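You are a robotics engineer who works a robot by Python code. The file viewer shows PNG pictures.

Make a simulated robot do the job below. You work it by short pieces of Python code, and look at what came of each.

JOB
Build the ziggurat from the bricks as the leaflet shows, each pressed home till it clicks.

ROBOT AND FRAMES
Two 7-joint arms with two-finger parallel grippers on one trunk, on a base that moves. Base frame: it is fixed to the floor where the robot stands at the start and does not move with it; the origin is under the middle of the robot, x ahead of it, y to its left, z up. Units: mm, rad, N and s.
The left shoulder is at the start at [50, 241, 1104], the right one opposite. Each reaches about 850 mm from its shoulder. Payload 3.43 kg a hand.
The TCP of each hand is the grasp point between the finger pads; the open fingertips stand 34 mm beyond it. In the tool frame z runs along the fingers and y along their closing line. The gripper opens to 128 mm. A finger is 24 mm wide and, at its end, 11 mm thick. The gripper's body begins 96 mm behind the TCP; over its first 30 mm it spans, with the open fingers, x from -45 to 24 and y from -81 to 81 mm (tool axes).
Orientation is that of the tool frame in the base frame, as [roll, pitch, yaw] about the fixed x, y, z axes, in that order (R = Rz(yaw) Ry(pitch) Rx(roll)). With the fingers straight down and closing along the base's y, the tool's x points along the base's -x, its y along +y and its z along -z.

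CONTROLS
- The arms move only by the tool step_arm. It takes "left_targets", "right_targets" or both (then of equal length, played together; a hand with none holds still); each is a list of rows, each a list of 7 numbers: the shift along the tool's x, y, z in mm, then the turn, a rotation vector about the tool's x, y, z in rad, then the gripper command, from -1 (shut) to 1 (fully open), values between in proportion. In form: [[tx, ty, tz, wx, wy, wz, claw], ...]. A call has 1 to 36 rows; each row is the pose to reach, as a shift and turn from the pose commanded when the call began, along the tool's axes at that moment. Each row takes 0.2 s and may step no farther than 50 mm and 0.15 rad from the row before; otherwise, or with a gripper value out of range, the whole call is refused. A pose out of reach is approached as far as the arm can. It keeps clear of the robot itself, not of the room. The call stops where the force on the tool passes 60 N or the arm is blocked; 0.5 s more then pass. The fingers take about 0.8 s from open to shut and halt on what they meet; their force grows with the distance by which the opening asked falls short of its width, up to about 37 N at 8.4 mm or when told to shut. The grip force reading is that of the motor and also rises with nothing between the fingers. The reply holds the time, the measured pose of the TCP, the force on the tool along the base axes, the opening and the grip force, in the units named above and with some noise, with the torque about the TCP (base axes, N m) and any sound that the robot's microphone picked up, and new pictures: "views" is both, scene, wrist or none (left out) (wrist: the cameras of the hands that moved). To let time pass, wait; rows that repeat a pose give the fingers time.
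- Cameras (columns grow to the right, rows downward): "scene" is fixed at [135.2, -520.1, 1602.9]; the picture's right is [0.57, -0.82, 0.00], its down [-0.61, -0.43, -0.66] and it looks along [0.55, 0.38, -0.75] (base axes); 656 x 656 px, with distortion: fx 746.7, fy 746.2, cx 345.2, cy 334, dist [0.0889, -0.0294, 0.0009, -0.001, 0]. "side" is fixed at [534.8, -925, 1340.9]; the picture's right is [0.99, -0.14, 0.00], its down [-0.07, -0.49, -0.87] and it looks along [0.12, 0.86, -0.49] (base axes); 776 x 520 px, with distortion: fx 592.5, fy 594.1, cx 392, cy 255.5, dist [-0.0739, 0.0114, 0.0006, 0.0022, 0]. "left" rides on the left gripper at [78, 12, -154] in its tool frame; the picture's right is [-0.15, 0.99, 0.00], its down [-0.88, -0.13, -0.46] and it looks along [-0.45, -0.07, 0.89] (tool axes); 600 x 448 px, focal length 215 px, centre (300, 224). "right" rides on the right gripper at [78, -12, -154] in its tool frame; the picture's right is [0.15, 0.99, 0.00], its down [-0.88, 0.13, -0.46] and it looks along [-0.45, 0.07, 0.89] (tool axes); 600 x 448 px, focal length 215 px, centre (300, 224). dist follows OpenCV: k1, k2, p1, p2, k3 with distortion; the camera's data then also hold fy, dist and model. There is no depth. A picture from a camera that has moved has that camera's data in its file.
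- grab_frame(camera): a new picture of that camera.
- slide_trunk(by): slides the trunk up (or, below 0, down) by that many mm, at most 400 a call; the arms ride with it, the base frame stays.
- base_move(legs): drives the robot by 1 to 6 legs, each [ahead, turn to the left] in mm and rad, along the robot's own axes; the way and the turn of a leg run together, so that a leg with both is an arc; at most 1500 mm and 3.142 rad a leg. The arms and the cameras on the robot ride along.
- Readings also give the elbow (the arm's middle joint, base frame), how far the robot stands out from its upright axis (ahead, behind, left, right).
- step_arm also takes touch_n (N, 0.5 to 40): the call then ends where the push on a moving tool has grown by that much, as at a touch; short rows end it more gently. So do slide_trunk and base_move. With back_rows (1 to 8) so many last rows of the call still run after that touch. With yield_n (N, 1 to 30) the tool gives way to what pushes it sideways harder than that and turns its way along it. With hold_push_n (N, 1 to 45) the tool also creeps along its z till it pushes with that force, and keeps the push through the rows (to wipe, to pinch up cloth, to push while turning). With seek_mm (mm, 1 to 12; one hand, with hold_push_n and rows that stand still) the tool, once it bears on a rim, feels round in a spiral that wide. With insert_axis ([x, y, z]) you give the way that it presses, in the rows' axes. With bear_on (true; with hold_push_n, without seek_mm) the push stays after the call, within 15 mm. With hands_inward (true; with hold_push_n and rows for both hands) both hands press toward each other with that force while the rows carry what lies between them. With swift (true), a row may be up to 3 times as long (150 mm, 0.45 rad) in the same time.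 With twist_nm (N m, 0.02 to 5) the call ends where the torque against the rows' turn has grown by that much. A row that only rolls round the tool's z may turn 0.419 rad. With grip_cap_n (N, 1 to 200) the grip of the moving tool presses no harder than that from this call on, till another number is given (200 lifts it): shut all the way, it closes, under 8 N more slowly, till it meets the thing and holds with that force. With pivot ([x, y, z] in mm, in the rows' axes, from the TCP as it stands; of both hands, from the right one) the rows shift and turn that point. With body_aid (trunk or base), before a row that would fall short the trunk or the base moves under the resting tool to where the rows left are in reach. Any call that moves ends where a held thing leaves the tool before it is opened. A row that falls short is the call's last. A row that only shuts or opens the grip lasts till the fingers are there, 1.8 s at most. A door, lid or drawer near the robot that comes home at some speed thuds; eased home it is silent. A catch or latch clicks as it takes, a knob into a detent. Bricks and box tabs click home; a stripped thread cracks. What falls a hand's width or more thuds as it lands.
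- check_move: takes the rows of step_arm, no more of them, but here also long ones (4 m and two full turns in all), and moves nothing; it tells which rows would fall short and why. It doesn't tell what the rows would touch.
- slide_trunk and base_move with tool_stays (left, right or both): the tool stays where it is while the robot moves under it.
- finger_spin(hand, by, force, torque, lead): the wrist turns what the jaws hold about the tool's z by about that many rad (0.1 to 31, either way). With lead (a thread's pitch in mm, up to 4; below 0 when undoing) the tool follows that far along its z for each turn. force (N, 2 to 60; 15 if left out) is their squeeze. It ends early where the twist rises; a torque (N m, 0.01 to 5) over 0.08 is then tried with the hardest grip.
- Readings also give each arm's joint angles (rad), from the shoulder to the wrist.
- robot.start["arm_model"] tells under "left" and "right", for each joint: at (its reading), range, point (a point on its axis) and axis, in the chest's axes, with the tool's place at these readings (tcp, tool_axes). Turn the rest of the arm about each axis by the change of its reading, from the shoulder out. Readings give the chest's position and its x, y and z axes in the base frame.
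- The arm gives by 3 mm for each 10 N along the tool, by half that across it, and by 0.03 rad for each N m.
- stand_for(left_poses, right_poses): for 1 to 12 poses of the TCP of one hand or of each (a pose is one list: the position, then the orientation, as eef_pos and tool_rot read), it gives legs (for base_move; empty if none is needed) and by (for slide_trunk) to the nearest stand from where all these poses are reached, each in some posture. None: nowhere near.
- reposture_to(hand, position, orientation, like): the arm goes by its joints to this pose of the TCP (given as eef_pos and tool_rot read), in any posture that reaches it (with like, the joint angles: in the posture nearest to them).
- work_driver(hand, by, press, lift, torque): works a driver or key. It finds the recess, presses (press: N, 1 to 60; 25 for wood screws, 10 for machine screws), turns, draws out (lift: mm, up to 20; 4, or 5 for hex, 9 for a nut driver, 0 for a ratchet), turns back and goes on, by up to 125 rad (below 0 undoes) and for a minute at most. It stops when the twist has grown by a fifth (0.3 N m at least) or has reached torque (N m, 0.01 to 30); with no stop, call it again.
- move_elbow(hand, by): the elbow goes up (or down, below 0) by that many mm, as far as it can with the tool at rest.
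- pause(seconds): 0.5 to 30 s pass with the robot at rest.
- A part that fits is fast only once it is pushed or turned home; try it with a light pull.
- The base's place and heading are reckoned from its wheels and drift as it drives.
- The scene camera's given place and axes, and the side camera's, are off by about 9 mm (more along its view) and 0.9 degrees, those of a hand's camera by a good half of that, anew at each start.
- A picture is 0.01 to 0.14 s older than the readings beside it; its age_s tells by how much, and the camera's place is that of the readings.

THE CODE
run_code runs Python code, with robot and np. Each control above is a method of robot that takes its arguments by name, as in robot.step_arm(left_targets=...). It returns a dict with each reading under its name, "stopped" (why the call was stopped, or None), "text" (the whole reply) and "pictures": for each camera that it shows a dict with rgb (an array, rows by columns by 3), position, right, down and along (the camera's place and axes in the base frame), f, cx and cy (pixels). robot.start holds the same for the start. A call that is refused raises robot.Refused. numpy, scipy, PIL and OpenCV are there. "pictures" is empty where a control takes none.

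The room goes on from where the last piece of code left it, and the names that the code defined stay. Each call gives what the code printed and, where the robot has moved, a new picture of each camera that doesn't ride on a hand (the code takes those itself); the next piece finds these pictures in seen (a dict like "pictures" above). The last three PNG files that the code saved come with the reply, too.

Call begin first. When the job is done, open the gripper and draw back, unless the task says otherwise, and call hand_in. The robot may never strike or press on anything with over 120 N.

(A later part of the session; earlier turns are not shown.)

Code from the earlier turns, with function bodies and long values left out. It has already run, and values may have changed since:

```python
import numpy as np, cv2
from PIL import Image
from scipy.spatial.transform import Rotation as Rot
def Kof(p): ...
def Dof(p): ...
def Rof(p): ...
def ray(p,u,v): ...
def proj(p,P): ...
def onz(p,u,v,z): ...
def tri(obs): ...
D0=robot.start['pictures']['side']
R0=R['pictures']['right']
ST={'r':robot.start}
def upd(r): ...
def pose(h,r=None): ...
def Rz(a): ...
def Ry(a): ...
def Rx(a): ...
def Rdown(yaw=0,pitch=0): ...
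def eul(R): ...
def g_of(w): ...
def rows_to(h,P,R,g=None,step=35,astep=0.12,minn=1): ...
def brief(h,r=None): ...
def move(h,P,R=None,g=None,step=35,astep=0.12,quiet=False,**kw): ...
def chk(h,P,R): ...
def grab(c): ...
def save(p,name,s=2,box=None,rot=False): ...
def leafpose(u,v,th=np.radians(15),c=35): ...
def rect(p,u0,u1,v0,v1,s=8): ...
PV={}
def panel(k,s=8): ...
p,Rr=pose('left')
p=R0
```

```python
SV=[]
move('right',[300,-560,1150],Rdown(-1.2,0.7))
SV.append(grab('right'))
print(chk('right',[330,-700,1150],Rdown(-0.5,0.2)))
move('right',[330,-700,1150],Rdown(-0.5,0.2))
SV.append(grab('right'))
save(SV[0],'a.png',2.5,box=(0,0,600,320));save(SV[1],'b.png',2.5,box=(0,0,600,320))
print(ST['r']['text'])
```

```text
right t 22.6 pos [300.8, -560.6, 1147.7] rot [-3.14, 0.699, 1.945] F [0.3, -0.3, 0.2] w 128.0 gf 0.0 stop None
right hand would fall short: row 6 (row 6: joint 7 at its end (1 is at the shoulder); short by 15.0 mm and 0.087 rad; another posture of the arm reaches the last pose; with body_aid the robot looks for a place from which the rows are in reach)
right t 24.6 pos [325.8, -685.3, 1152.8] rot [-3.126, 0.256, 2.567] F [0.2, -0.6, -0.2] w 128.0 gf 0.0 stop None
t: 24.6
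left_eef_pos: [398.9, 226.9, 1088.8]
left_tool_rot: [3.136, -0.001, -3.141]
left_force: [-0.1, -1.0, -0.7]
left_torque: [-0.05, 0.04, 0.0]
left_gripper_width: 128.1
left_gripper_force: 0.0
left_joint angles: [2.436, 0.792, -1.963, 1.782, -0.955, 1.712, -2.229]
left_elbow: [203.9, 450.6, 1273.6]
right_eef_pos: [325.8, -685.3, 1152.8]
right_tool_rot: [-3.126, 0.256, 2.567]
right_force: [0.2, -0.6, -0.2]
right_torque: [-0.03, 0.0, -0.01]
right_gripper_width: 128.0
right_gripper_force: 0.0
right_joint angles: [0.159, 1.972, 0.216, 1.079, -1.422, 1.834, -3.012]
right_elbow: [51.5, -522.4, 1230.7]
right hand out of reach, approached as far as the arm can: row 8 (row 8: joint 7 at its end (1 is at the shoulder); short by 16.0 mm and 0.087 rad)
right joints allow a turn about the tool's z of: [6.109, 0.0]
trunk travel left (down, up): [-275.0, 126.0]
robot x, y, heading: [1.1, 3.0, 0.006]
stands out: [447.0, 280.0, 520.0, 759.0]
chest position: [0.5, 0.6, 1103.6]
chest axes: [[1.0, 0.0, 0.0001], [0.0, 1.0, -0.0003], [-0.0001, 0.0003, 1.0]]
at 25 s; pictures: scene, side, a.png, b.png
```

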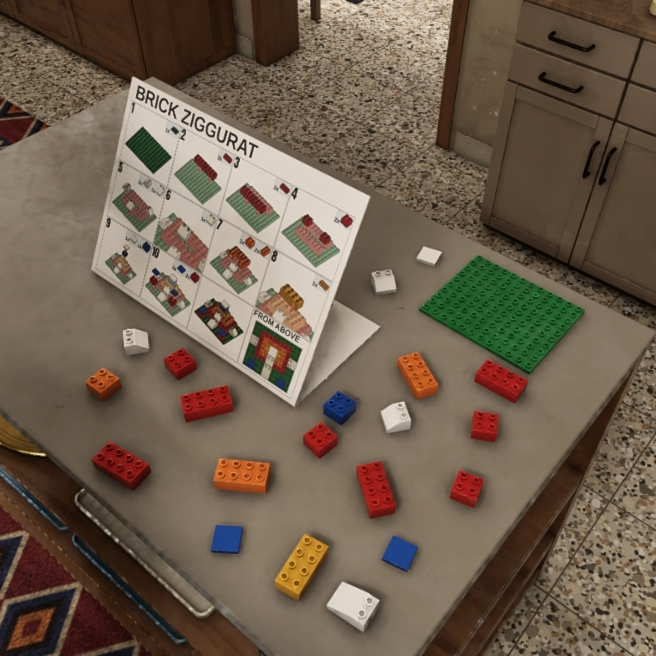

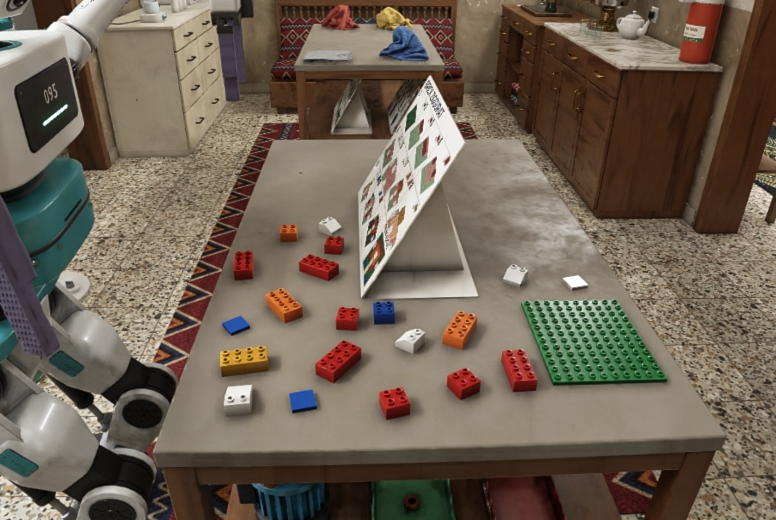

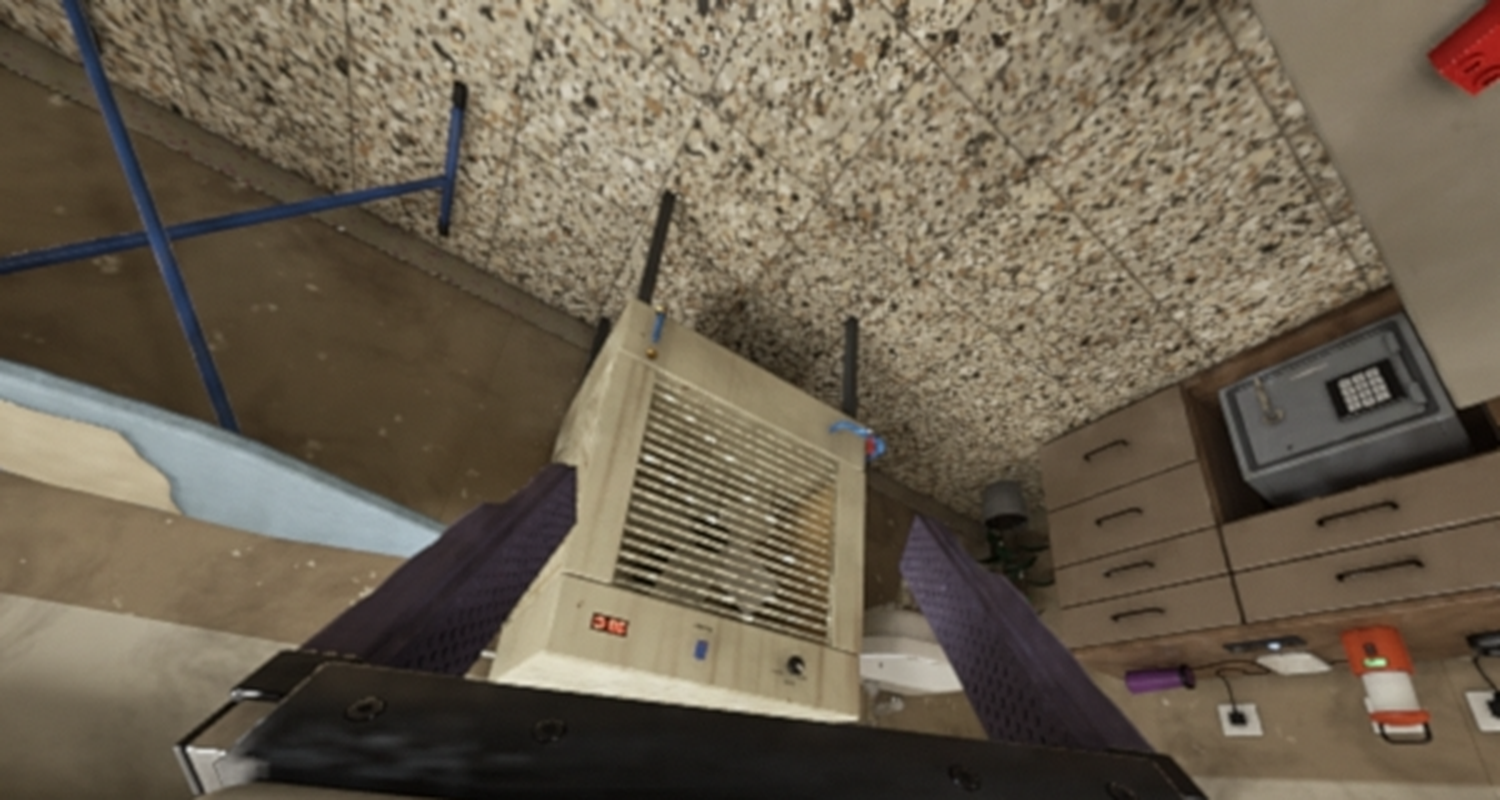

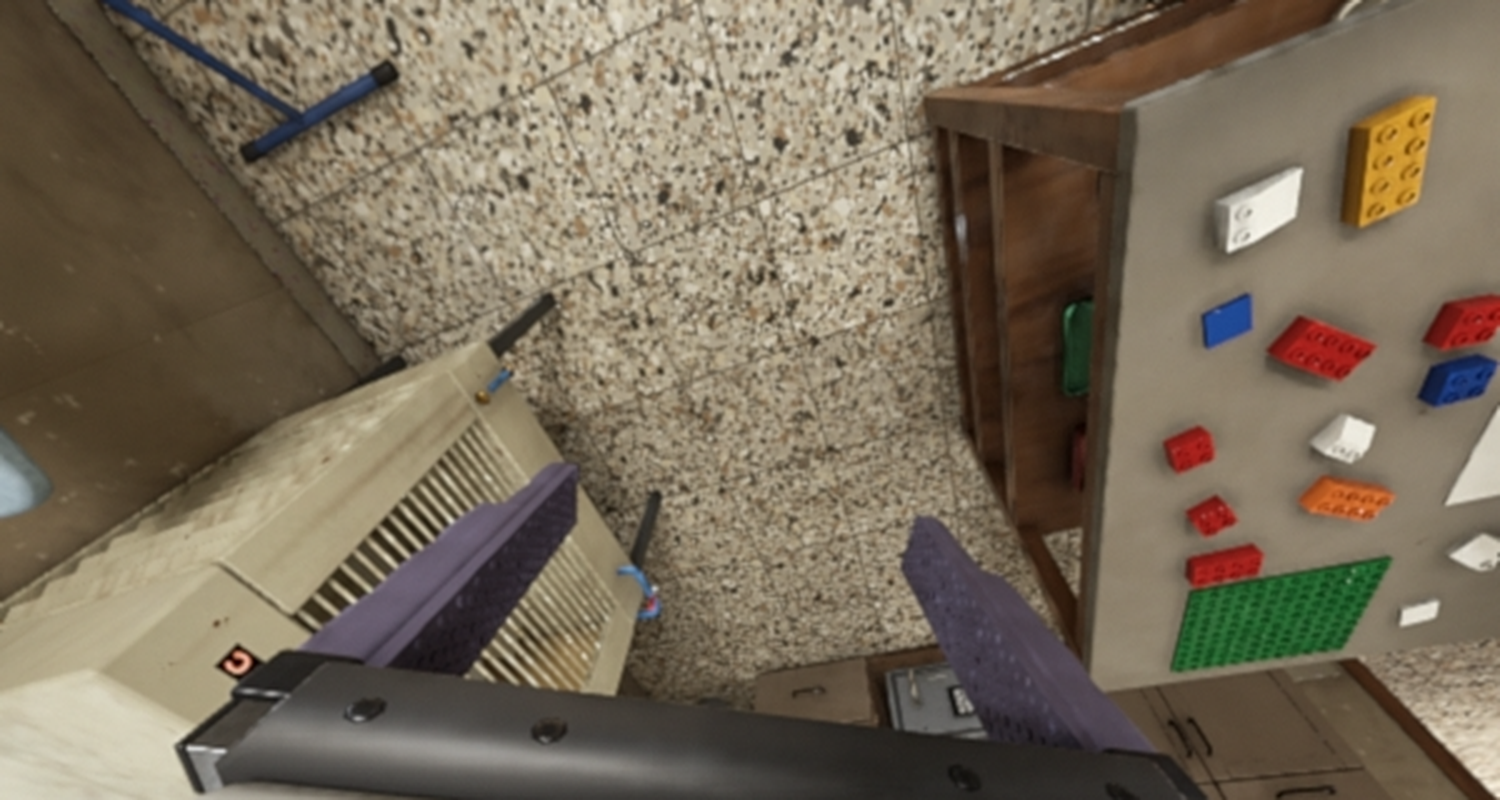

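```python
a,b=SV
def T2(u1,v1,u2,v2): return tri([(a,u1/2.5,v1/2.5),(b,u2/2.5,v2/2.5)])
print('leg1',T2(669,194,551,297),onz(a,669/2.5,194/2.5,0),onz(b,551/2.5,297/2.5,0))
print('leg2',T2(852,319,655,494),onz(a,852/2.5,319/2.5,0),onz(b,655/2.5,494/2.5,0))
print('ironfoot',T2(460,85,394,68),onz(a,460/2.5,85/2.5,0))
print('tap',T2(884,447,657,605))
print('coolerbottomcorner',T2(634,302,485,343))
print('cooler disp',T2(565,572,218,565))
print('cab corner',onz(a,1040/2.5,445/2.5,100),onz(a,1180/2.5,385/2.5,100))
print('table',onz(b,1135/2.5,98/2.5,800),onz(b,1095/2.5,688/2.5,800),onz(b,925/2.5,97/2.5,0))
print(chk('right',[300,-560,1150],Rdown(-0.5,0.0)))
print(chk('right',[200,-520,1000],Rdown(-0.5,-0.4)))
print(chk('right',[200,-520,1000],Rdown(-1.0,-0.5)))
```

```text
leg1 (array([  333.55, -1243.26,    17.05]), [np.float64(2.7), np.float64(2.7)]) [  337.78 -1255.15     0.  ] [  332.25 -1251.45     0.  ]
leg2 (array([  905.92, -1332.74,   -29.96]), [np.float64(3.9), np.float64(3.9)]) [  893.95 -1311.31     0.  ] [  886.09 -1316.36     0.  ]
ironfoot (array([  -85.97, -1249.22,    32.04]), [np.float64(1.6), np.float64(1.6)]) [  -92.87 -1271.69     0.  ]
tap (array([  931.86, -1237.56,   443.01]), [np.float64(9.4), np.float64(9.4)])
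coolerbottomcorner (array([  313.08, -1210.49,   391.97]), [np.float64(2.3), np.float64(2.3)])
cooler disp (array([  312.96, -1238.9 ,   933.91]), [np.float64(1.7), np.float64(1.7)])
cab corner [ 1654.81 -1312.84   100.  ] [1710.55 -938.33  100.  ]
table [ 326.53 -426.01  800.  ] [1006.9  -478.73  800.  ] [ 342.5  -415.18    0.  ]
every row is in reach
every row is in reach
every row is in reach
at 25 s; pictures: scene, side
```

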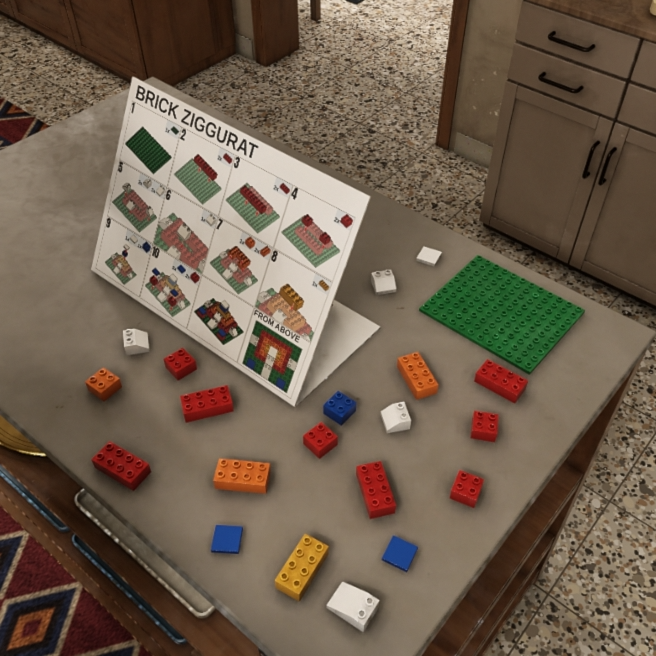

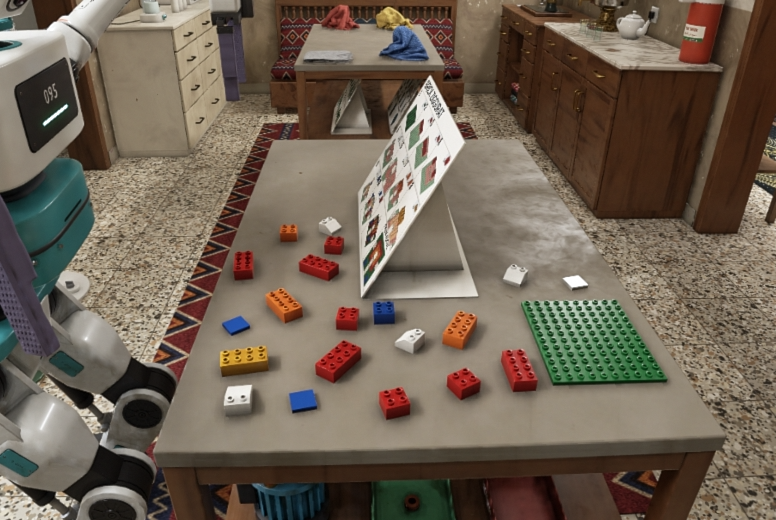

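```python
move('right',[300,-560,1150],Rdown(-0.6,0.0))
move('right',[170,-520,1000],Rdown(-1.0,-0.45))
SV.append(grab('right'))
print(chk('right',[170,-470,1000],Rdown(-1.0,-0.8)))
save(SV[2],'a.png',2.5,box=(0,0,600,320))
print(ST['r']['text'])
```

```text
right t 25.9 pos [299.7, -559.3, 1152.1] rot [-3.14, -0.001, 2.542] F [-0.1, 0.1, 0.0] w 128.0 gf 0.1 stop None
right t 27.5 pos [171.8, -519.4, 997.9] rot [3.136, -0.451, 2.147] F [0.1, -0.1, 0.1] w 128.0 gf 0.0 stop None
every row is in reach
t: 27.5
left_eef_pos: [399.5, 226.5, 1089.1]
left_tool_rot: [3.136, -0.001, -3.14]
left_force: [0.0, -0.4, -0.1]
left_torque: [0.0, 0.02, 0.01]
left_gripper_width: 128.1
left_gripper_force: 0.2
left_joint angles: [2.435, 0.794, -1.965, 1.784, -0.955, 1.71, -2.229]
left_elbow: [206.1, 446.8, 1273.8]
right_eef_pos: [171.8, -519.4, 997.9]
right_tool_rot: [3.136, -0.451, 2.147]
right_force: [0.1, -0.1, 0.1]
right_torque: [-0.03, -0.01, 0.01]
right_gripper_width: 128.0
right_gripper_force: 0.0
right_joint angles: [0.654, 2.236, -0.873, 1.759, -0.796, 1.749, -2.473]
right_elbow: [-47.7, -498.6, 1253.1]
right joints allow a turn about the tool's z of: [5.76, -0.698]
trunk travel left (down, up): [-275.0, 126.0]
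robot x, y, heading: [1.1, 3.0, 0.006]
stands out: [447.0, 280.0, 520.0, 658.0]
chest position: [-0.4, 0.1, 1103.7]
chest axes: [[1.0, 0.0, -0.0002], [0.0, 1.0, 0.0], [0.0002, 0.0, 1.0]]
at 27 s; pictures: scene, side, a.png
```

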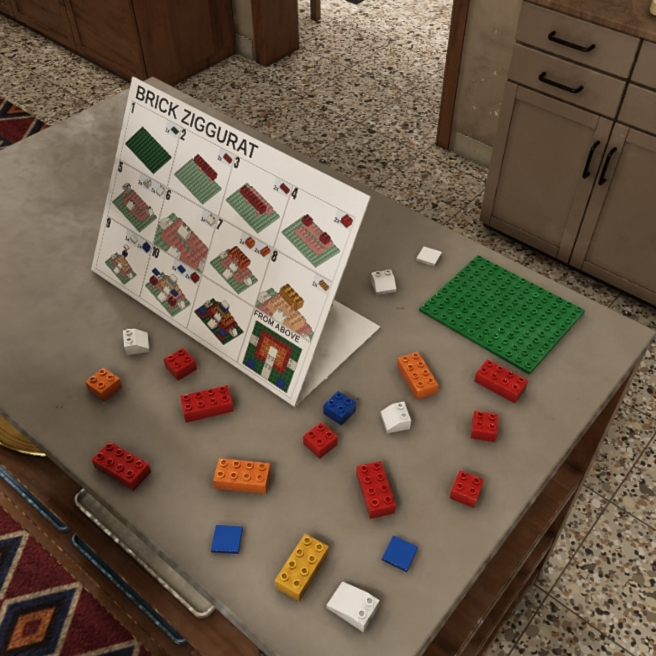

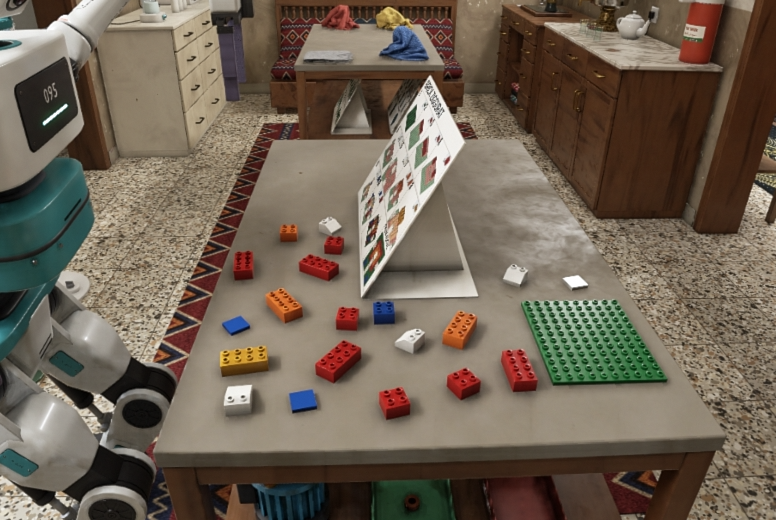

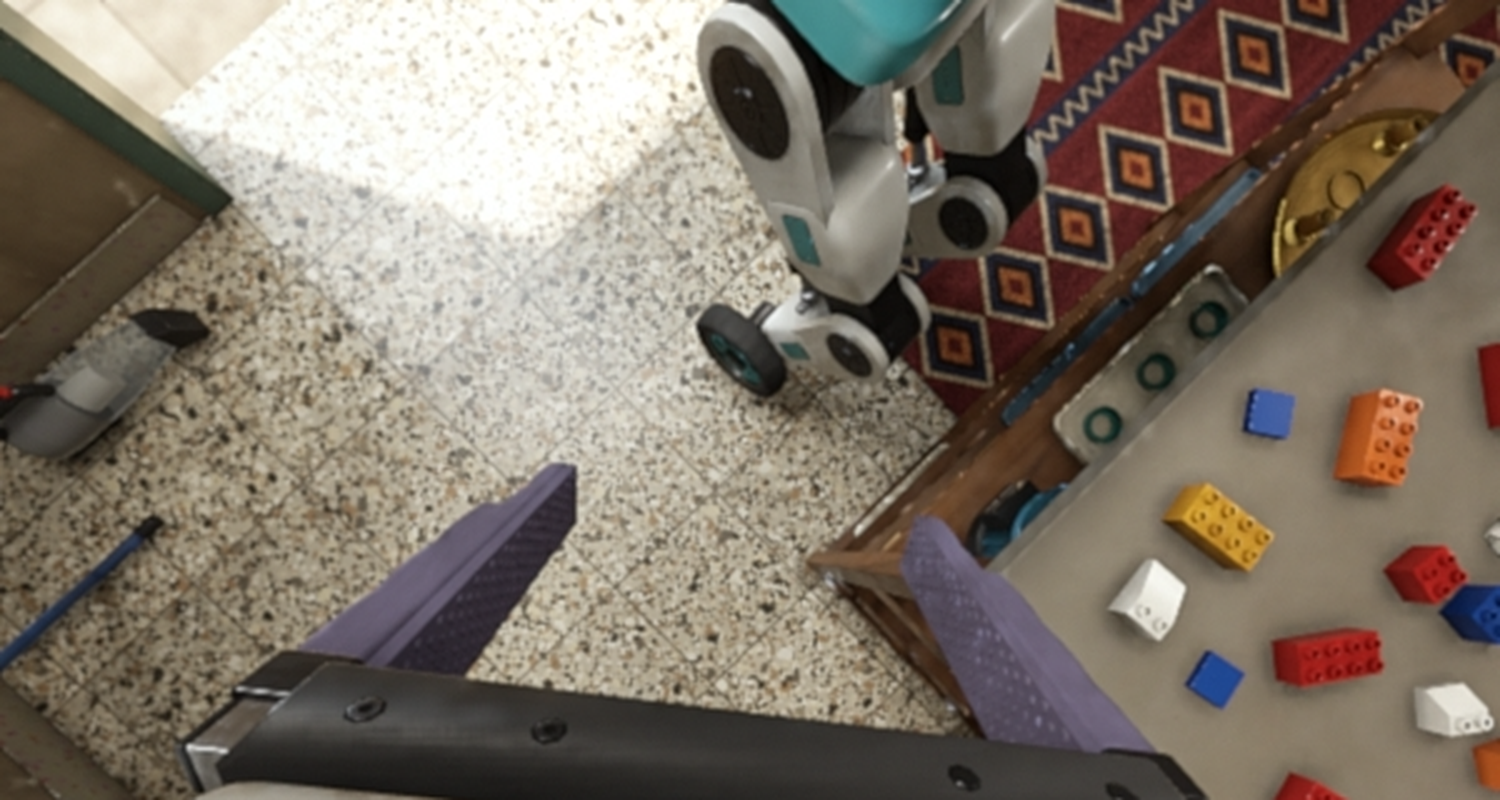

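```python
c=SV[2]
print('knee near',tri([(c,848/2.5,355/2.5),(D0,108,512)]))
print('knee far',tri([(c,962/2.5,222/2.5),(D0,137,410)]))
print('wheel',tri([(c,735/2.5,358/2.5),(R0,316,47)]))
print('chest screen',onz(D0,60,110,1100))
print('vac',onz(c,208/2.5,330/2.5,0),'door',onz(c,230/2.5,200/2.5,0))
S1=seen['scene'];D1=seen['side']
PP={'R4a':((121,459),(244,258)),'R4b':((206,398),(319,262)),'R2a':((180,358),(334,241)),'O2':((103,378),(289,228)),'Sa':((135,337),(329,223)),
'O4a':((242,470),(284,299)),'Tba':((227,538),(236,324)),'Y4':((301,561),(244,355)),'S3':((354,603),(238,395)),'Tbb':((400,552),(303,400)),
'R4c':((376,484),(338,355)),'R2b':((320,434),(347,312)),'B2':((339,402),(384,307)),'Sb':((396,412),(411,335)),'R2c':((467,483),(394,396)),
'O4b':((418,370),(460,323)),'R2d':((485,420),(463,378)),'R4d':((501,375),(519,364)),'Sc':((383,277),(516,269)),'Tw':((429,255),(575,281))}
for k,(s,d) in PP.items(): print(k,tri([(S1,*s),(D1,*d)])[0])
```

```text
knee near (array([ 132.25, -215.24,  462.08]), [np.float64(0.7), np.float64(0.7)])
knee far (array([135.53,  10.18, 481.63]), [np.float64(4.7), np.float64(4.7)])
wheel (array([ -49.24, -210.14,   90.43]), [np.float64(0.2), np.float64(0.2)])
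chest screen [ 147.95   15.   1100.  ]
vac [-896.2  -849.64    0.  ] door [-1028.51  -620.78     0.  ]
R4a [393.32 -14.12 828.1 ]
R4b [522.92 -31.91 820.05]
R2a [553.34  42.39 820.03]
O2 [469.55  99.74 823.55]
Sa [547.37 121.62 818.26]
O4a [ 465.18 -141.28  821.4 ]
Tba [ 392.35 -178.38  807.6 ]
Y4 [ 413.34 -268.79  819.23]
S3 [ 410.32 -341.39  812.98]
Tbb [ 492.24 -349.35  801.77]
R4c [ 542.02 -284.24  817.61]
R2b [ 560.98 -188.07  820.23]
B2 [ 618.48 -177.27  816.16]
Sb [ 649.83 -245.93  811.36]
R2c [ 607.24 -372.17  815.09]
O4b [ 724.41 -234.79  816.29]
R2d [ 703.15 -347.35  812.14]
R4d [ 784.77 -330.02  810.57]
Sc [854.91 -95.54 814.34]
Tw [ 954.31 -120.24  797.26]
at 27 s; pictures: none, as the robot has not moved
```

```python
move('right',[200,-520,1050],Rdown(-0.6,0))
print(chk('right',[470,-270,960],Rdown(-0.3)))
move('right',[470,-270,960],Rdown(-0.3))
A=[]
for i in range(6):
    r=upd(robot.pause(seconds=0.5)); p=grab('right')
    P,Rr=pose('right')
    print(P,r['right_tool_rot'],Rr.T@(p['position']-P),np.round(Rr.T@p['along'],4),np.round(Rr.T@p['right'],4),r['chest position'],r['right_force'])
print(r['text'])
save(p,'a.png',3,box=(0,0,600,300))
```

```text
right t 28.9 pos [197.6, -520.1, 1049.9] rot [-3.136, -0.002, 2.54] F [0.3, 0.9, 0.0] w 128.0 gf 0.0 stop None
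every row is in reach
right t 31.6 pos [468.7, -270.2, 959.2] rot [3.14, -0.002, 2.841] F [0.0, -0.3, 0.5] w 128.0 gf 0.0 stop None
[ 468.8 -270.3  959.3] [3.138, -0.002, 2.841] [  78.53  -10.19 -153.28] [-0.45  0.07  0.89] [0.15 0.99 0.  ] [-0.1, 0.7, 1104.3] [-0.4, -0.3, 0.7]
[ 468.9 -270.3  959.4] [3.138, -0.001, 2.841] [  78.48  -10.22 -153.36] [-0.45  0.07  0.89] [0.15 0.99 0.  ] [-0.1, 0.7, 1104.3] [0.6, -0.1, 0.2]
[ 468.9 -270.3  959.3] [3.138, -0.001, 2.841] [  78.48  -10.22 -153.36] [-0.45  0.07  0.89] [0.15 0.99 0.  ] [-0.1, 0.7, 1104.3] [0.4, 0.4, -0.4]
[ 468.9 -270.3  959.3] [3.138, -0.001, 2.841] [  78.48  -10.22 -153.36] [-0.45  0.07  0.89] [0.15 0.99 0.  ] [-0.1, 0.7, 1104.3] [-0.3, -0.6, 0.3]
[ 468.9 -270.3  959.3] [3.138, -0.001, 2.841] [  78.48  -10.22 -153.36] [-0.45  0.07  0.89] [0.15 0.99 0.  ] [-0.1, 0.7, 1104.3] [-0.2, -1.0, 0.4]
[ 468.9 -270.3  959.3] [3.138, -0.001, 2.841] [  78.48  -10.22 -153.36] [-0.45  0.07  0.89] [0.15 0.99 0.  ] [-0.1, 0.7, 1104.3] [0.0, -0.5, -0.4]
t: 34.7
left_eef_pos: [399.3, 226.4, 1089.2]
left_tool_rot: [3.133, -0.001, -3.14]
left_force: [0.3, -1.2, 0.6]
left_mean force: [-0.2, -0.31, 0.12]
left_torque: [0.0, 0.02, 0.0]
left_gripper_width: 128.1
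left_gripper_force: 0.1
left_joint angles: [2.435, 0.794, -1.965, 1.785, -0.956, 1.709, -2.227]
left_elbow: [204.4, 450.9, 1276.8]
right_eef_pos: [468.9, -270.3, 959.3]
right_tool_rot: [3.138, -0.001, 2.841]
right_force: [0.0, -0.5, -0.4]
right_mean force: [0.11, 0.03, 0.11]
right_torque: [-0.02, 0.01, -0.02]
right_gripper_width: 128.0
right_gripper_force: 0.1
right_joint angles: [-0.752, 2.431, 0.705, 1.717, -0.997, 1.276, -2.189]
right_elbow: [223.9, -433.3, 1271.6]
trunk travel left (down, up): [-275.0, 126.0]
robot x, y, heading: [1.1, 3.0, 0.006]
stands out: [516.0, 280.0, 520.0, 508.0]
chest position: [-0.1, 0.7, 1104.3]
chest axes: [[1.0, 0.0, 0.0], [0.0, 1.0, 0.0], [0.0, 0.0, 1.0]]
at 35 s; pictures: scene, side, a.png
```

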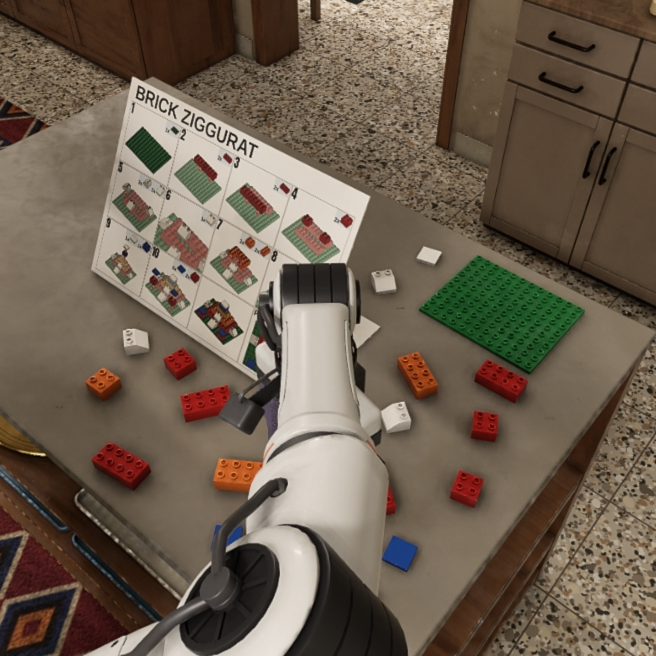

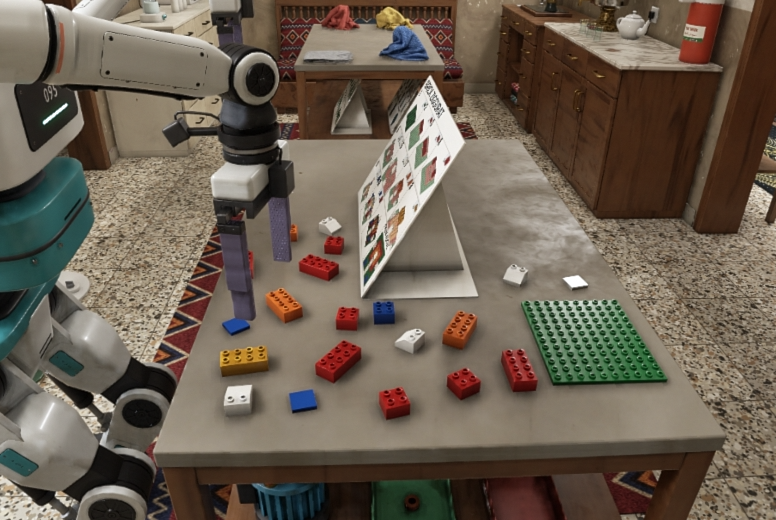

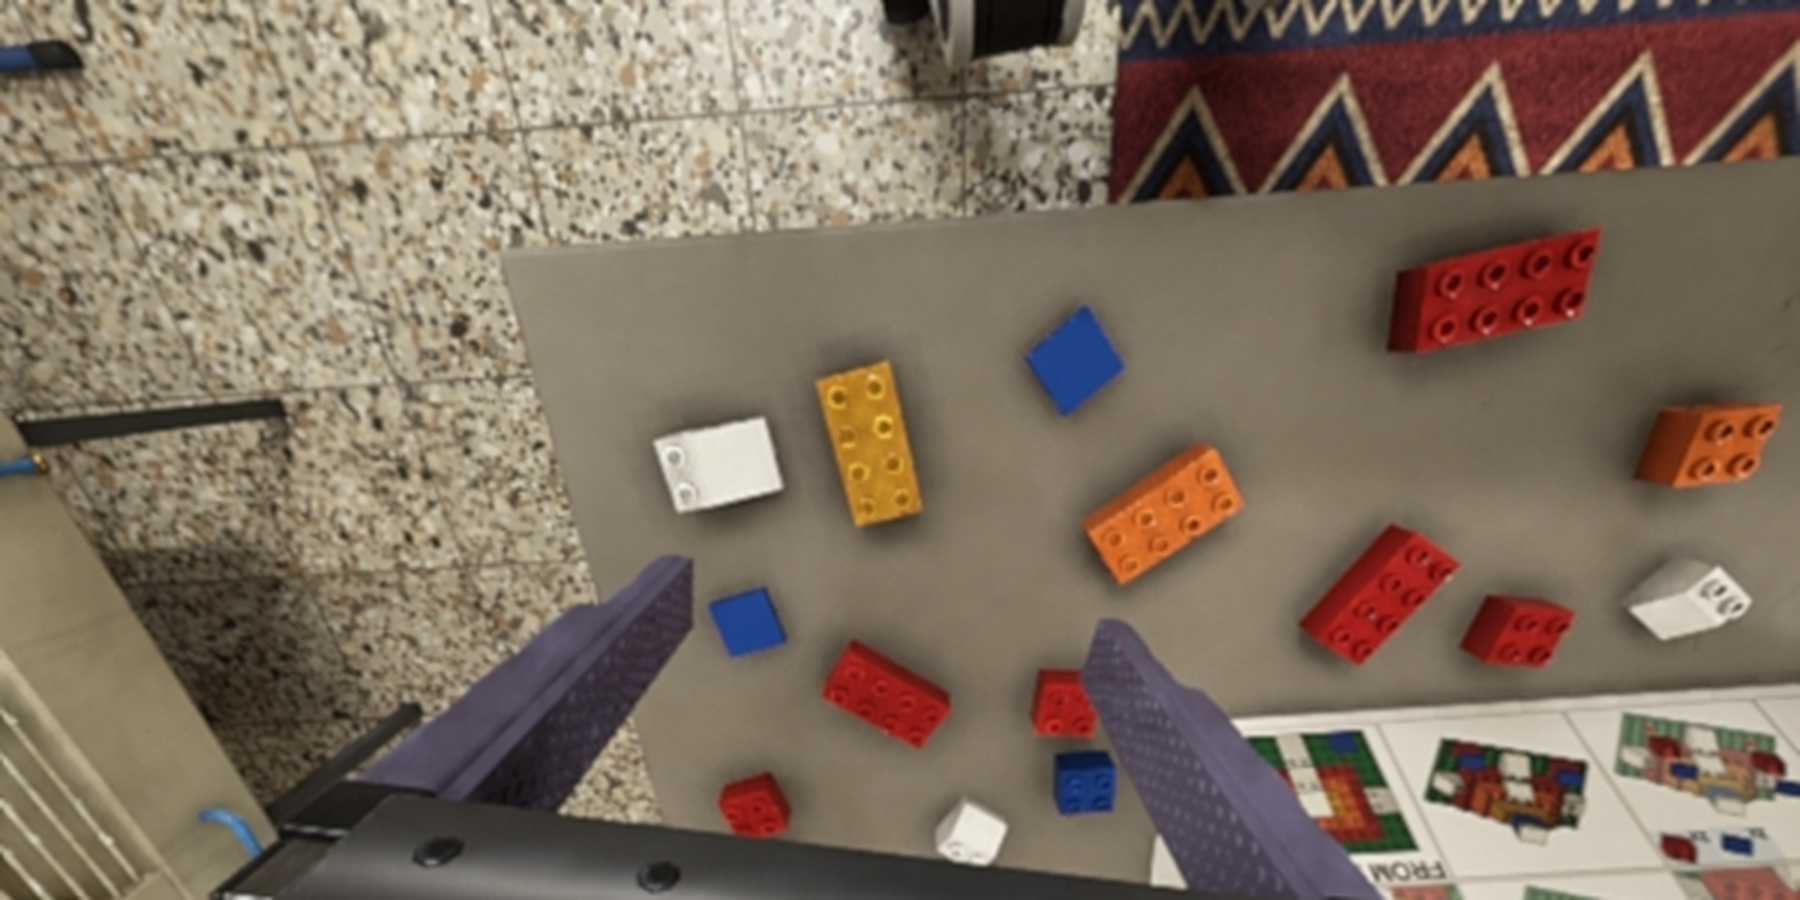

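```python
move('right',[420,-270,980],Rdown(-0.3))
r=upd(robot.base_move(legs=[[90,0]]))
print(r['text'])
def snap(h='right',n=2,wait=0.5):
    r=upd(robot.pause(seconds=wait))
    ps=[grab(h) for i in range(n)]
    p=dict(ps[-1]); p['rgb']=np.mean([q['rgb'] for q in ps],0).round().astype('uint8')
    p['P'],p['R']=pose(h); p['w']=r[h+'_gripper_width']; p['joints']=r[h+'_joint angles']; p['hand']=h
    return p
CAL=[]
for (x,y,z,yaw,pit) in [(500,-270,930,-0.3,0),(540,-240,890,0,0),(500,-300,890,-0.8,0),(500,-300,900,-1.57,0),(480,-320,900,-2.4,0),(470,-270,900,-3.14,0),(470,-220,900,-3.9,0)]:
    t=chk('right',[x,y,z],Rdown(yaw,pit))
    if 'every row' not in t: print(x,y,z,yaw,t); continue
    r=move('right',[x,y,z],Rdown(yaw,pit))
    if r['stopped']:break
    CAL.append(snap()); p=CAL[-1]
    print(p['R'].T@(p['position']-p['P']),p['joints'])
Image.fromarray(np.vstack([np.hstack([p['rgb'][:290] for p in CAL[i:i+3]]) for i in (0,3)])).save('a.png')
```

```text
right t 35.5 pos [421.0, -266.5, 980.7] rot [-3.137, 0.002, 2.841] F [0.3, -0.2, -0.5] w 128.0 gf 0.0 stop None
t: 36.8
left_eef_pos: [488.1, 225.7, 1089.7]
left_tool_rot: [3.133, -0.001, 3.141]
left_force: [1.7, 0.5, -0.5]
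left_torque: [-0.01, 0.04, 0.0]
left_gripper_width: 128.1
left_gripper_force: 0.0
left_joint angles: [2.435, 0.796, -1.965, 1.787, -0.956, 1.707, -2.227]
left_elbow: [297.1, 452.7, 1274.3]
right_eef_pos: [507.5, -268.2, 980.4]
right_tool_rot: [-3.14, -0.001, 2.841]
right_force: [-0.2, -0.6, -0.7]
right_torque: [-0.01, 0.01, 0.0]
right_gripper_width: 128.0
right_gripper_force: 0.0
right_joint angles: [-0.653, 2.321, 0.754, 1.897, -1.037, 1.354, -2.077]
right_elbow: [282.7, -459.0, 1274.6]
trunk travel left (down, up): [-276.0, 125.0]
robot x, y, heading: [86.2, 0.5, -0.003]
stands out: [469.0, 280.0, 520.0, 533.0]
chest position: [88.4, -0.3, 1105.2]
chest axes: [[1.0, -0.0031, -0.0006], [0.0031, 1.0, 0.0], [0.0006, 0.0, 1.0]]
right t 37.7 pos [499.5, -271.8, 928.7] rot [-3.14, -0.001, 2.841] F [0.0, 0.1, 0.3] w 128.0 gf 0.0 stop None
[  78.31   -9.19 -153.71] [-0.714, 2.299, 0.691, 1.977, -1.129, 1.236, -2.03]
right t 39.2 pos [540.0, -238.1, 892.2] rot [-3.14, -0.003, 3.138] F [0.4, -0.1, 0.2] w 128.0 gf 0.2 stop None
[  78.79  -11.65 -152.63] [-0.911, 2.442, 0.763, 1.833, -1.145, 1.15, -2.306]
right t 41.5 pos [500.4, -300.0, 889.9] rot [3.139, 0.001, 2.344] F [0.3, -0.1, 0.3] w 128.0 gf 0.1 stop None
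[  76.9   -11.82 -152.27] [-0.728, 2.269, 0.553, 1.979, -1.19, 1.121, -1.6]
right t 43.8 pos [498.8, -301.2, 900.1] rot [-3.141, -0.001, 1.571] F [0.3, 0.5, -0.4] w 128.0 gf 0.1 stop None
[  77.75  -11.68 -154.37] [-0.642, 2.328, 0.464, 1.979, -1.103, 1.08, -0.869]
right t 46.1 pos [481.2, -319.6, 901.2] rot [-3.142, -0.005, 0.737] F [-0.7, 0.6, -0.8] w 128.0 gf 0.0 stop None
[  75.5   -11.76 -151.54] [-0.515, 2.332, 0.302, 2.04, -1.072, 1.014, -0.099]
right t 48.5 pos [470.7, -269.3, 899.5] rot [-3.142, 0.003, 0.002] F [0.5, -0.3, 0.3] w 128.0 gf 0.1 stop None
[  76.73  -10.08 -152.86] [-0.623, 2.346, 0.497, 2.114, -1.136, 1.054, 0.848]
right t 50.9 pos [470.1, -219.0, 896.9] rot [3.141, -0.006, -0.758] F [0.3, 0.7, 0.8] w 128.0 gf 0.0 stop None
[  78.    -10.73 -153.74] [-0.773, 2.405, 0.712, 2.119, -1.183, 1.096, 1.789]
at 51 s; pictures: scene, side, a.png
```

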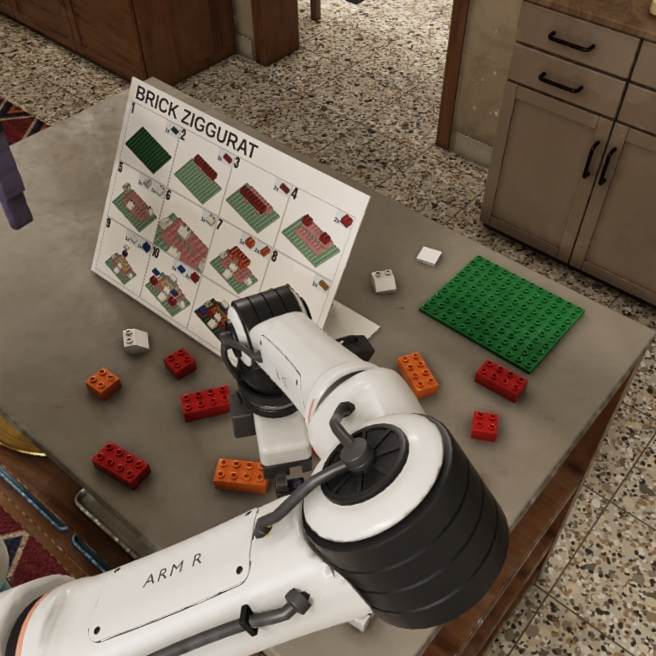

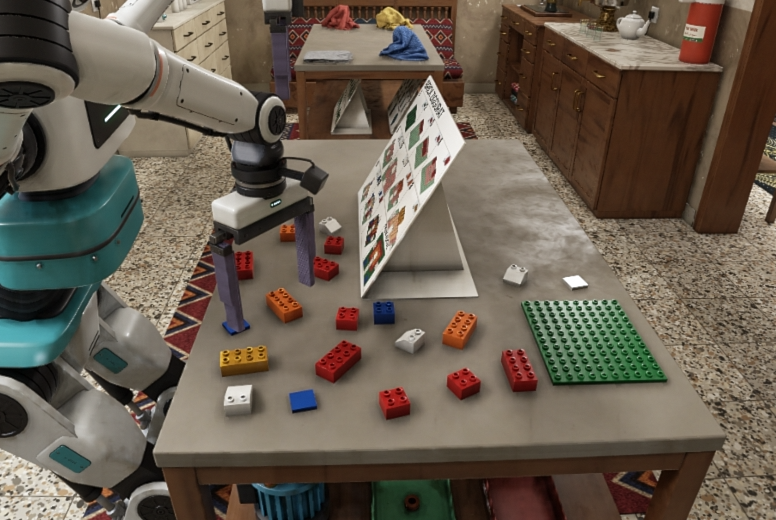

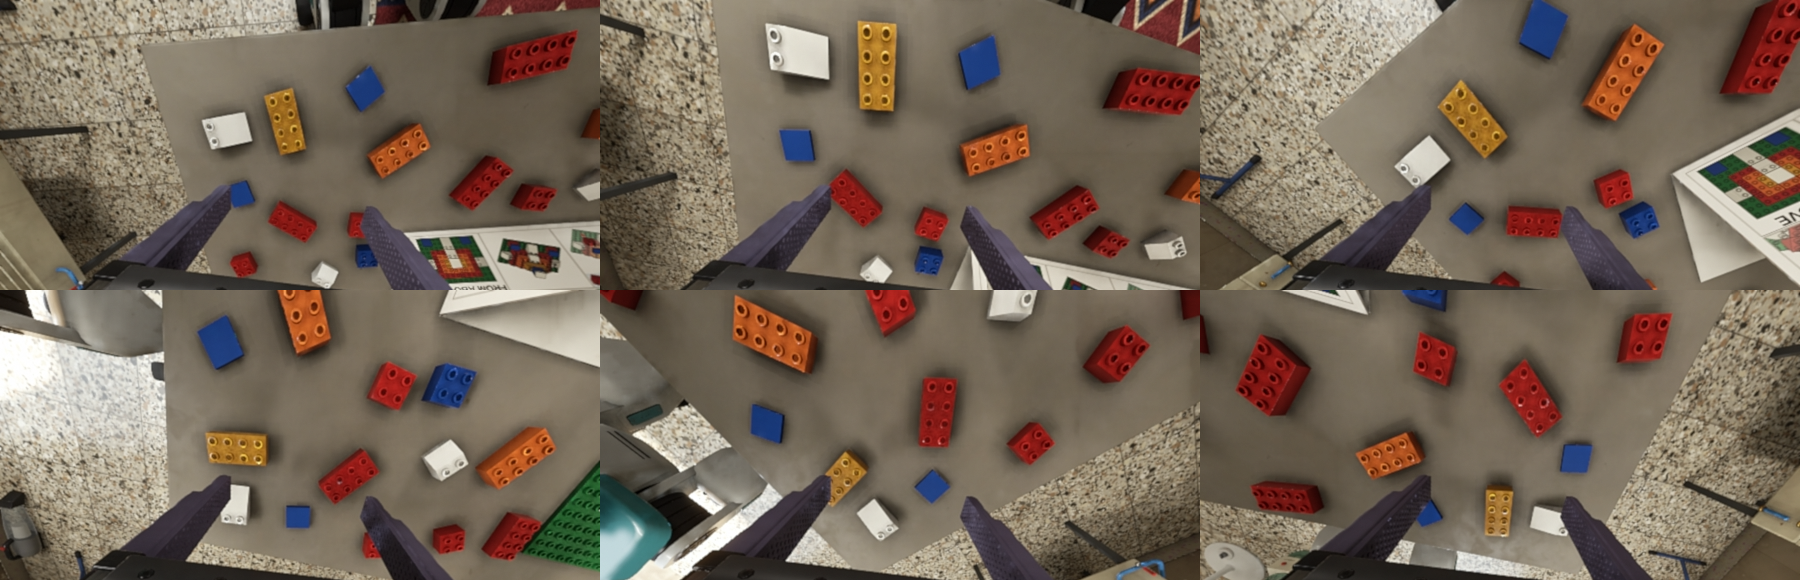

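```python
src=r'''
from scipy.spatial import ConvexHull
from scipy.optimize import least_squares
from scipy.ndimage import map_coordinates, gaussian_filter1d
DIM=dict(H=19.2,T=6.4,PH=6.4,sr=4.7,sh=4.5,lip=4.0,gap=0.1)
def solid(V):
    V=np.array(V,float);h=ConvexHull(V);E=[]
    for e in h.equations:
        if not any(np.allclose(e,f,atol=1e-6) for f in E):E.append(e)
    E=np.array(E); on=np.abs(V@E[:,:3].T+E[:,3])<1e-5; ed=[]
    for i in range(len(V)):
        for j in range(i):
            c=np.where(on[i]&on[j])[0]
            if len(c)==2: ed.append((i,j,c[0],c[1]))
    return dict(V=V,E=E,ed=ed)
def boxV(x0,x1,y0,y1,z0,z1): return [(x,y,z) for x in(x0,x1) for y in(y0,y1) for z in(z0,z1)]
_M={}
def model(kind):
    key=(kind,tuple(DIM.values()))
    if key in _M: return _M[key]
    H=DIM['H'];g=DIM['gap']
    # local x = long side / slope runs down toward +x
    if kind in('b2','b4','t','plate'):
        nx,ny,h={'b2':(2,2,H),'b4':(4,2,H),'t':(2,2,DIM['T']),'plate':(12,10,DIM['PH'])}[kind]
        V=boxV(-8*nx+g,8*nx-g,-8*ny+g,8*ny-g,0,h)
        st=[] if kind=='t' else [(16*i-8*nx+8,16*j-8*ny+8,h) for i in range(nx) for j in range(ny)]
    else:
        nx=int(kind[1]);ny=2;h=H;a=8*nx-g;b=16-g
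        V=[(x,y,z) for y in(-b,b) for x,z in[(-a,0),(a,0),(a,DIM['lip']),(-8*nx+16,H),(-a,H)]]
        st=[(-8*nx+8,y,H) for y in(-8,8)]
    m=solid(V);m['studs']=np.array(st,float).reshape(-1,3);m['h']=h;m['nx']=nx;m['ny']=ny
    _M[key]=m;return m
def hit_convex(E,o,P,eps=0.3):
    d=P-o;L=np.linalg.norm(d,axis=1)
    num=-(E[:,:3]@o+E[:,3]);den=d@E[:,:3].T
    with np.errstate(divide='ignore',invalid='ignore'): t=num/den
    t0=np.where(den<0,t,-np.inf).max(1);t1=np.where(den>0,t,np.inf).min(1)
    return (t0<t1)&(t0<1-eps/L)&(t1>0)
def hit_studs(S,o,P,m=0.6):
    if len(S)==0: return np.zeros(len(P),bool)
    out=np.zeros(len(P),bool);d=o-P
    for zz in np.linspace(0.3,DIM['sh']+m,5):
        t=(S[0,2]+zz-P[:,2])/d[:,2];Q=P[:,:2]+t[:,None]*d[:,:2]
        out|=(t>0)&(np.linalg.norm(Q[:,None]-S[None,:,:2],axis=2).min(1)<DIM['sr']+m)
    return out
def fingersE(w,m=2.0):
    Es=[]
    for s in(-1,1):
        V=[(x,s*y,z) for x in(-12-m,12+m) for y,z in[(w/2-m,34+m),(w/2+11+m,34+m),(w/2+19+m,0),(w/2+26+m,-96),(w/2-m,-96)]]
        Es.append(solid(V)['E'])
    return Es
CC={'right':np.zeros(6),'left':np.zeros(6)}
FOC={'right':215.4,'left':215.4}
def cam_of(p,cc=None):
    cc=CC[p['hand']] if cc is None else cc
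    Rc=Rof(p).T
    return p['position']+Rc@cc[:3],Rc@Rot.from_rotvec(cc[3:6]).as_matrix()
def pj(cam,P,f=215.4):
    Q=(P-cam[0])@cam[1]; return np.stack([Q[...,0]/Q[...,2]*f+299.5,Q[...,1]/Q[...,2]*f+223.5],-1)
def oT(o):
    if 'Rm' in o: return np.array(o['p'],float),o['Rm']
    return np.array(o['p'],float),Rz(o['yaw'])
def samples(p,cam,o,objs,sp=1.5,crease=False,tool=None):
    m=model(o['kind']);t,R=oT(o);c=R.T@(cam[0]-t)
    fc=(m['E'][:,:3]@c+m['E'][:,3]);dist=np.linalg.norm(c)
    PL=[];DL=[];TY=[];ID=[]
    for k,(i,j,a,b) in enumerate(m['ed']):
        va,vb=fc[a]>0,fc[b]>0
        if not(va or vb):continue
        if va and vb and not crease: continue
        A,B=m['V'][i],m['V'][j];L=np.linalg.norm(B-A)
        if L<5:continue
        s=np.arange(1.5,L-1.49,sp)/L
        PL.append(A+s[:,None]*(B-A));DL.append(np.tile((B-A)/L,(len(s),1)))
        TY.append(np.full(len(s),2 if(va and vb) else (1 if max(A[2],B[2])<0.01 else 0)));ID.append(np.full(len(s),k))
    PL=np.vstack(PL);DL=np.vstack(DL);TY=np.concatenate(TY);ID=np.concatenate(ID)
    P=PL@R.T+t
    if ((P-cam[0])@cam[1][:,2]).min()<20: return None
    uv=pj(cam,P);tg=pj(cam,P+DL@R.T*0.5)-uv;tg/=np.linalg.norm(tg,axis=1)[:,None]+1e-9
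    n=np.c_[-tg[:,1],tg[:,0]];ctr=pj(cam,t+R@m['V'].mean(0))
    n*=np.sign(((uv-ctr)*n).sum(1))[:,None]
    lim=(258+(uv[:,0]-110)*0.09) if p['hand']=='right' else (258+(490-uv[:,0])*0.09)
    ok=(uv[:,0]>4)&(uv[:,0]<595)&(uv[:,1]>4)&(uv[:,1]<lim)
    if not ok.any(): return None
    ok&=~hit_studs(m['studs'],c,PL)
    TP,TR=tool or (p['P'],p['R'])
    for E in fingersE(p['w']): ok&=~hit_convex(E,TR.T@(cam[0]-TP),(P-TP)@TR,eps=-1.5)
    for q in objs:
        if q is o or q['kind']=='plate':continue
        tq,Rq=oT(q)
        if np.linalg.norm(tq-t)>160+(100 if o['kind']=='plate' else 0):continue
        mq=model(q['kind']);E=mq['E'].copy();E[:,3]-=1.0;cq=Rq.T@(cam[0]-tq);Pq=(P-tq)@Rq
        ok&=~hit_convex(E,cq,Pq,eps=1.5)&~hit_studs(mq['studs'],cq,Pq)
    if ok.sum()<3:return None
    return dict(PL=PL[ok],uv=uv[ok],n=n[ok],ty=TY[ok],id=ID[ok])
def feat(p):
    if 'feat' not in p:
        im=p['rgb'].astype(float)/255
        p['feat']=im**2.2
    return p['feat']
def search(p,S,rad=3.0):
    im=feat(p);ds=0.25;s=np.arange(-rad-2,rad+2.01,ds)
    X=S['uv'][:,None]+s[None,:,None]*S['n'][:,None]
    tg=np.c_[-S['n'][:,1],S['n'][:,0]][:,None]
    pr=0
    for k in(-0.6,0,0.6):
        Y=X+k*tg
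        pr=pr+np.stack([map_coordinates(im[...,c],[Y[...,1],Y[...,0]],order=1,mode='nearest') for c in range(3)],-1)/3
    pr=pr**(1/GAM[0])
    g=np.linalg.norm(gaussian_filter1d(pr,0.6/ds,axis=1,order=1),axis=2)/ds
    w=np.exp(-0.5*(s/(rad*1.0))**2);gw=g*w
    pk=(g[:,1:-1]>=g[:,:-2])&(g[:,1:-1]>g[:,2:])&(np.abs(s[1:-1])<=rad)
    sc=np.where(pk,gw[:,1:-1],0);k=sc.argmax(1)+1;i=np.arange(len(k))
    a,b,c=g[i,k-1],g[i,k],g[i,k+1];off=s[k]+ds*0.5*(a-c)/np.minimum(a-2*b+c,-1e-9)
    ok=(sc.max(1)>0)&(b>0.025)
    return dict(PL=S['PL'][ok],uv=(S['uv']+off[:,None]*S['n'])[ok],n=S['n'][ok],ty=S['ty'][ok],g=b[ok],id=S['id'][ok])
GAM=[2.2]
def draw(p,objs,cam=None,s=4,box=(0,0,600,300),pts=None,studs=True):
    cam=cam or cam_of(p)
    im=np.array(Image.fromarray(p['rgb'][box[1]:box[3],box[0]:box[2]]).resize(((box[2]-box[0])*s,(box[3]-box[1])*s),Image.BICUBIC))
    tr=lambda uv:np.clip(((uv+0.5-np.array(box[:2]))*s-0.5)*16,-1e6,1e6).round().astype(int)
    for o in objs:
        m=model(o['kind']);t,R=oT(o);c=R.T@(cam[0]-t);fc=m['E'][:,:3]@c+m['E'][:,3]
        W=m['V']@R.T+t
        if ((W-cam[0])@cam[1][:,2]).min()<20:continue
        V=tr(pj(cam,W))
        for i,j,a,b in m['ed']:
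            if fc[a]>0 or fc[b]>0: cv2.line(im,tuple(map(int,V[i])),tuple(map(int,V[j])),o.get('dc',(0,255,255)),1,cv2.LINE_AA,4)
        if studs:
          an=np.linspace(0,2*np.pi,17)
          for st in m['studs']:
            C=st+np.c_[DIM['sr']*np.cos(an),DIM['sr']*np.sin(an),0*an+DIM['sh']]
            cv2.polylines(im,[tr(pj(cam,C@R.T+t)).astype(np.int32)],False,o.get('dc',(0,255,255)),1,cv2.LINE_AA,4)
    if pts is not None:
        for q in tr(pts): cv2.circle(im,tuple(map(int,q)),20,(255,0,255),-1,cv2.LINE_AA,4)
    return im
def fit_obj(p,o,objs,cam=None,rads=(6,3,2),dz=False,crease=False):
    cam=cam or cam_of(p);o=dict(o);others=[q for q in objs if q.get('name')!=o.get('name')]
    for rad in rads:
        S=samples(p,cam,o,others,crease=crease)
        if S is None:return None
        M=search(p,S,rad)
        if len(M['uv'])<12:return None
        def res(x):
            P=M['PL']@Rz(o['yaw']+x[2]).T+np.array(o['p'])+[x[0],x[1],x[4] if dz else 0]
            return np.r_[((pj(cam,P)-M['uv'])*M['n']).sum(1)+x[3],x[3]*3,x[4]*0.1,x[0]*.01,x[1]*.01]
        r=least_squares(res,np.zeros(5),loss='soft_l1',f_scale=0.3);x=r.x
        o['p']=np.array(o['p'])+[x[0],x[1],x[4] if dz else 0];o['yaw']+=x[2]
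    o['med']=np.median(np.abs(r.fun[:-4]));o['inl']=(np.abs(r.fun[:-4])<0.7).sum()/len(S['uv']);o['n']=len(M['uv']);o['bias']=x[3];o['M']=M
    return o
'''
exec(src)
ZT=[802.]
KIND={'R4':'b4','O4':'b4','Y4':'b4','R2':'b2','O2':'b2','B2':'b2','S3':'s3','Sa':'s2','Sb':'s2','Sc':'s2','Tb':'t','Tw':'t'}
YAW0={'R4a':1.52,'R4b':-0.7,'R2a':-0.2,'O2':0,'Sa':-0.9,'O4a':-1.05,'Tba':0.6,'Y4':0,'S3':1.5,'Tbb':0.05,'R4c':0.85,'R2b':-0.2,'B2':-0.1,'Sb':2.6,'R2c':0.15,'O4b':0.9,'R2d':0.5,'R4d':1.45,'Sc':-2.1,'Tw':0.1}
OB={}
for k,(s,d) in PP.items():
    X=tri([(S1,*s),(D1,*d)])[0]
    OB[k]=dict(name=k,kind=KIND[k[:2]],p=np.array([X[0],X[1],ZT[0]]),yaw=YAW0[k])
Image.fromarray(draw(CAL[0],OB.values(),s=3)).save('a.png')
Image.fromarray(draw(CAL[3],OB.values(),s=3)).save('b.png')
```

```text
at 51 s; pictures: a.png, b.png
```

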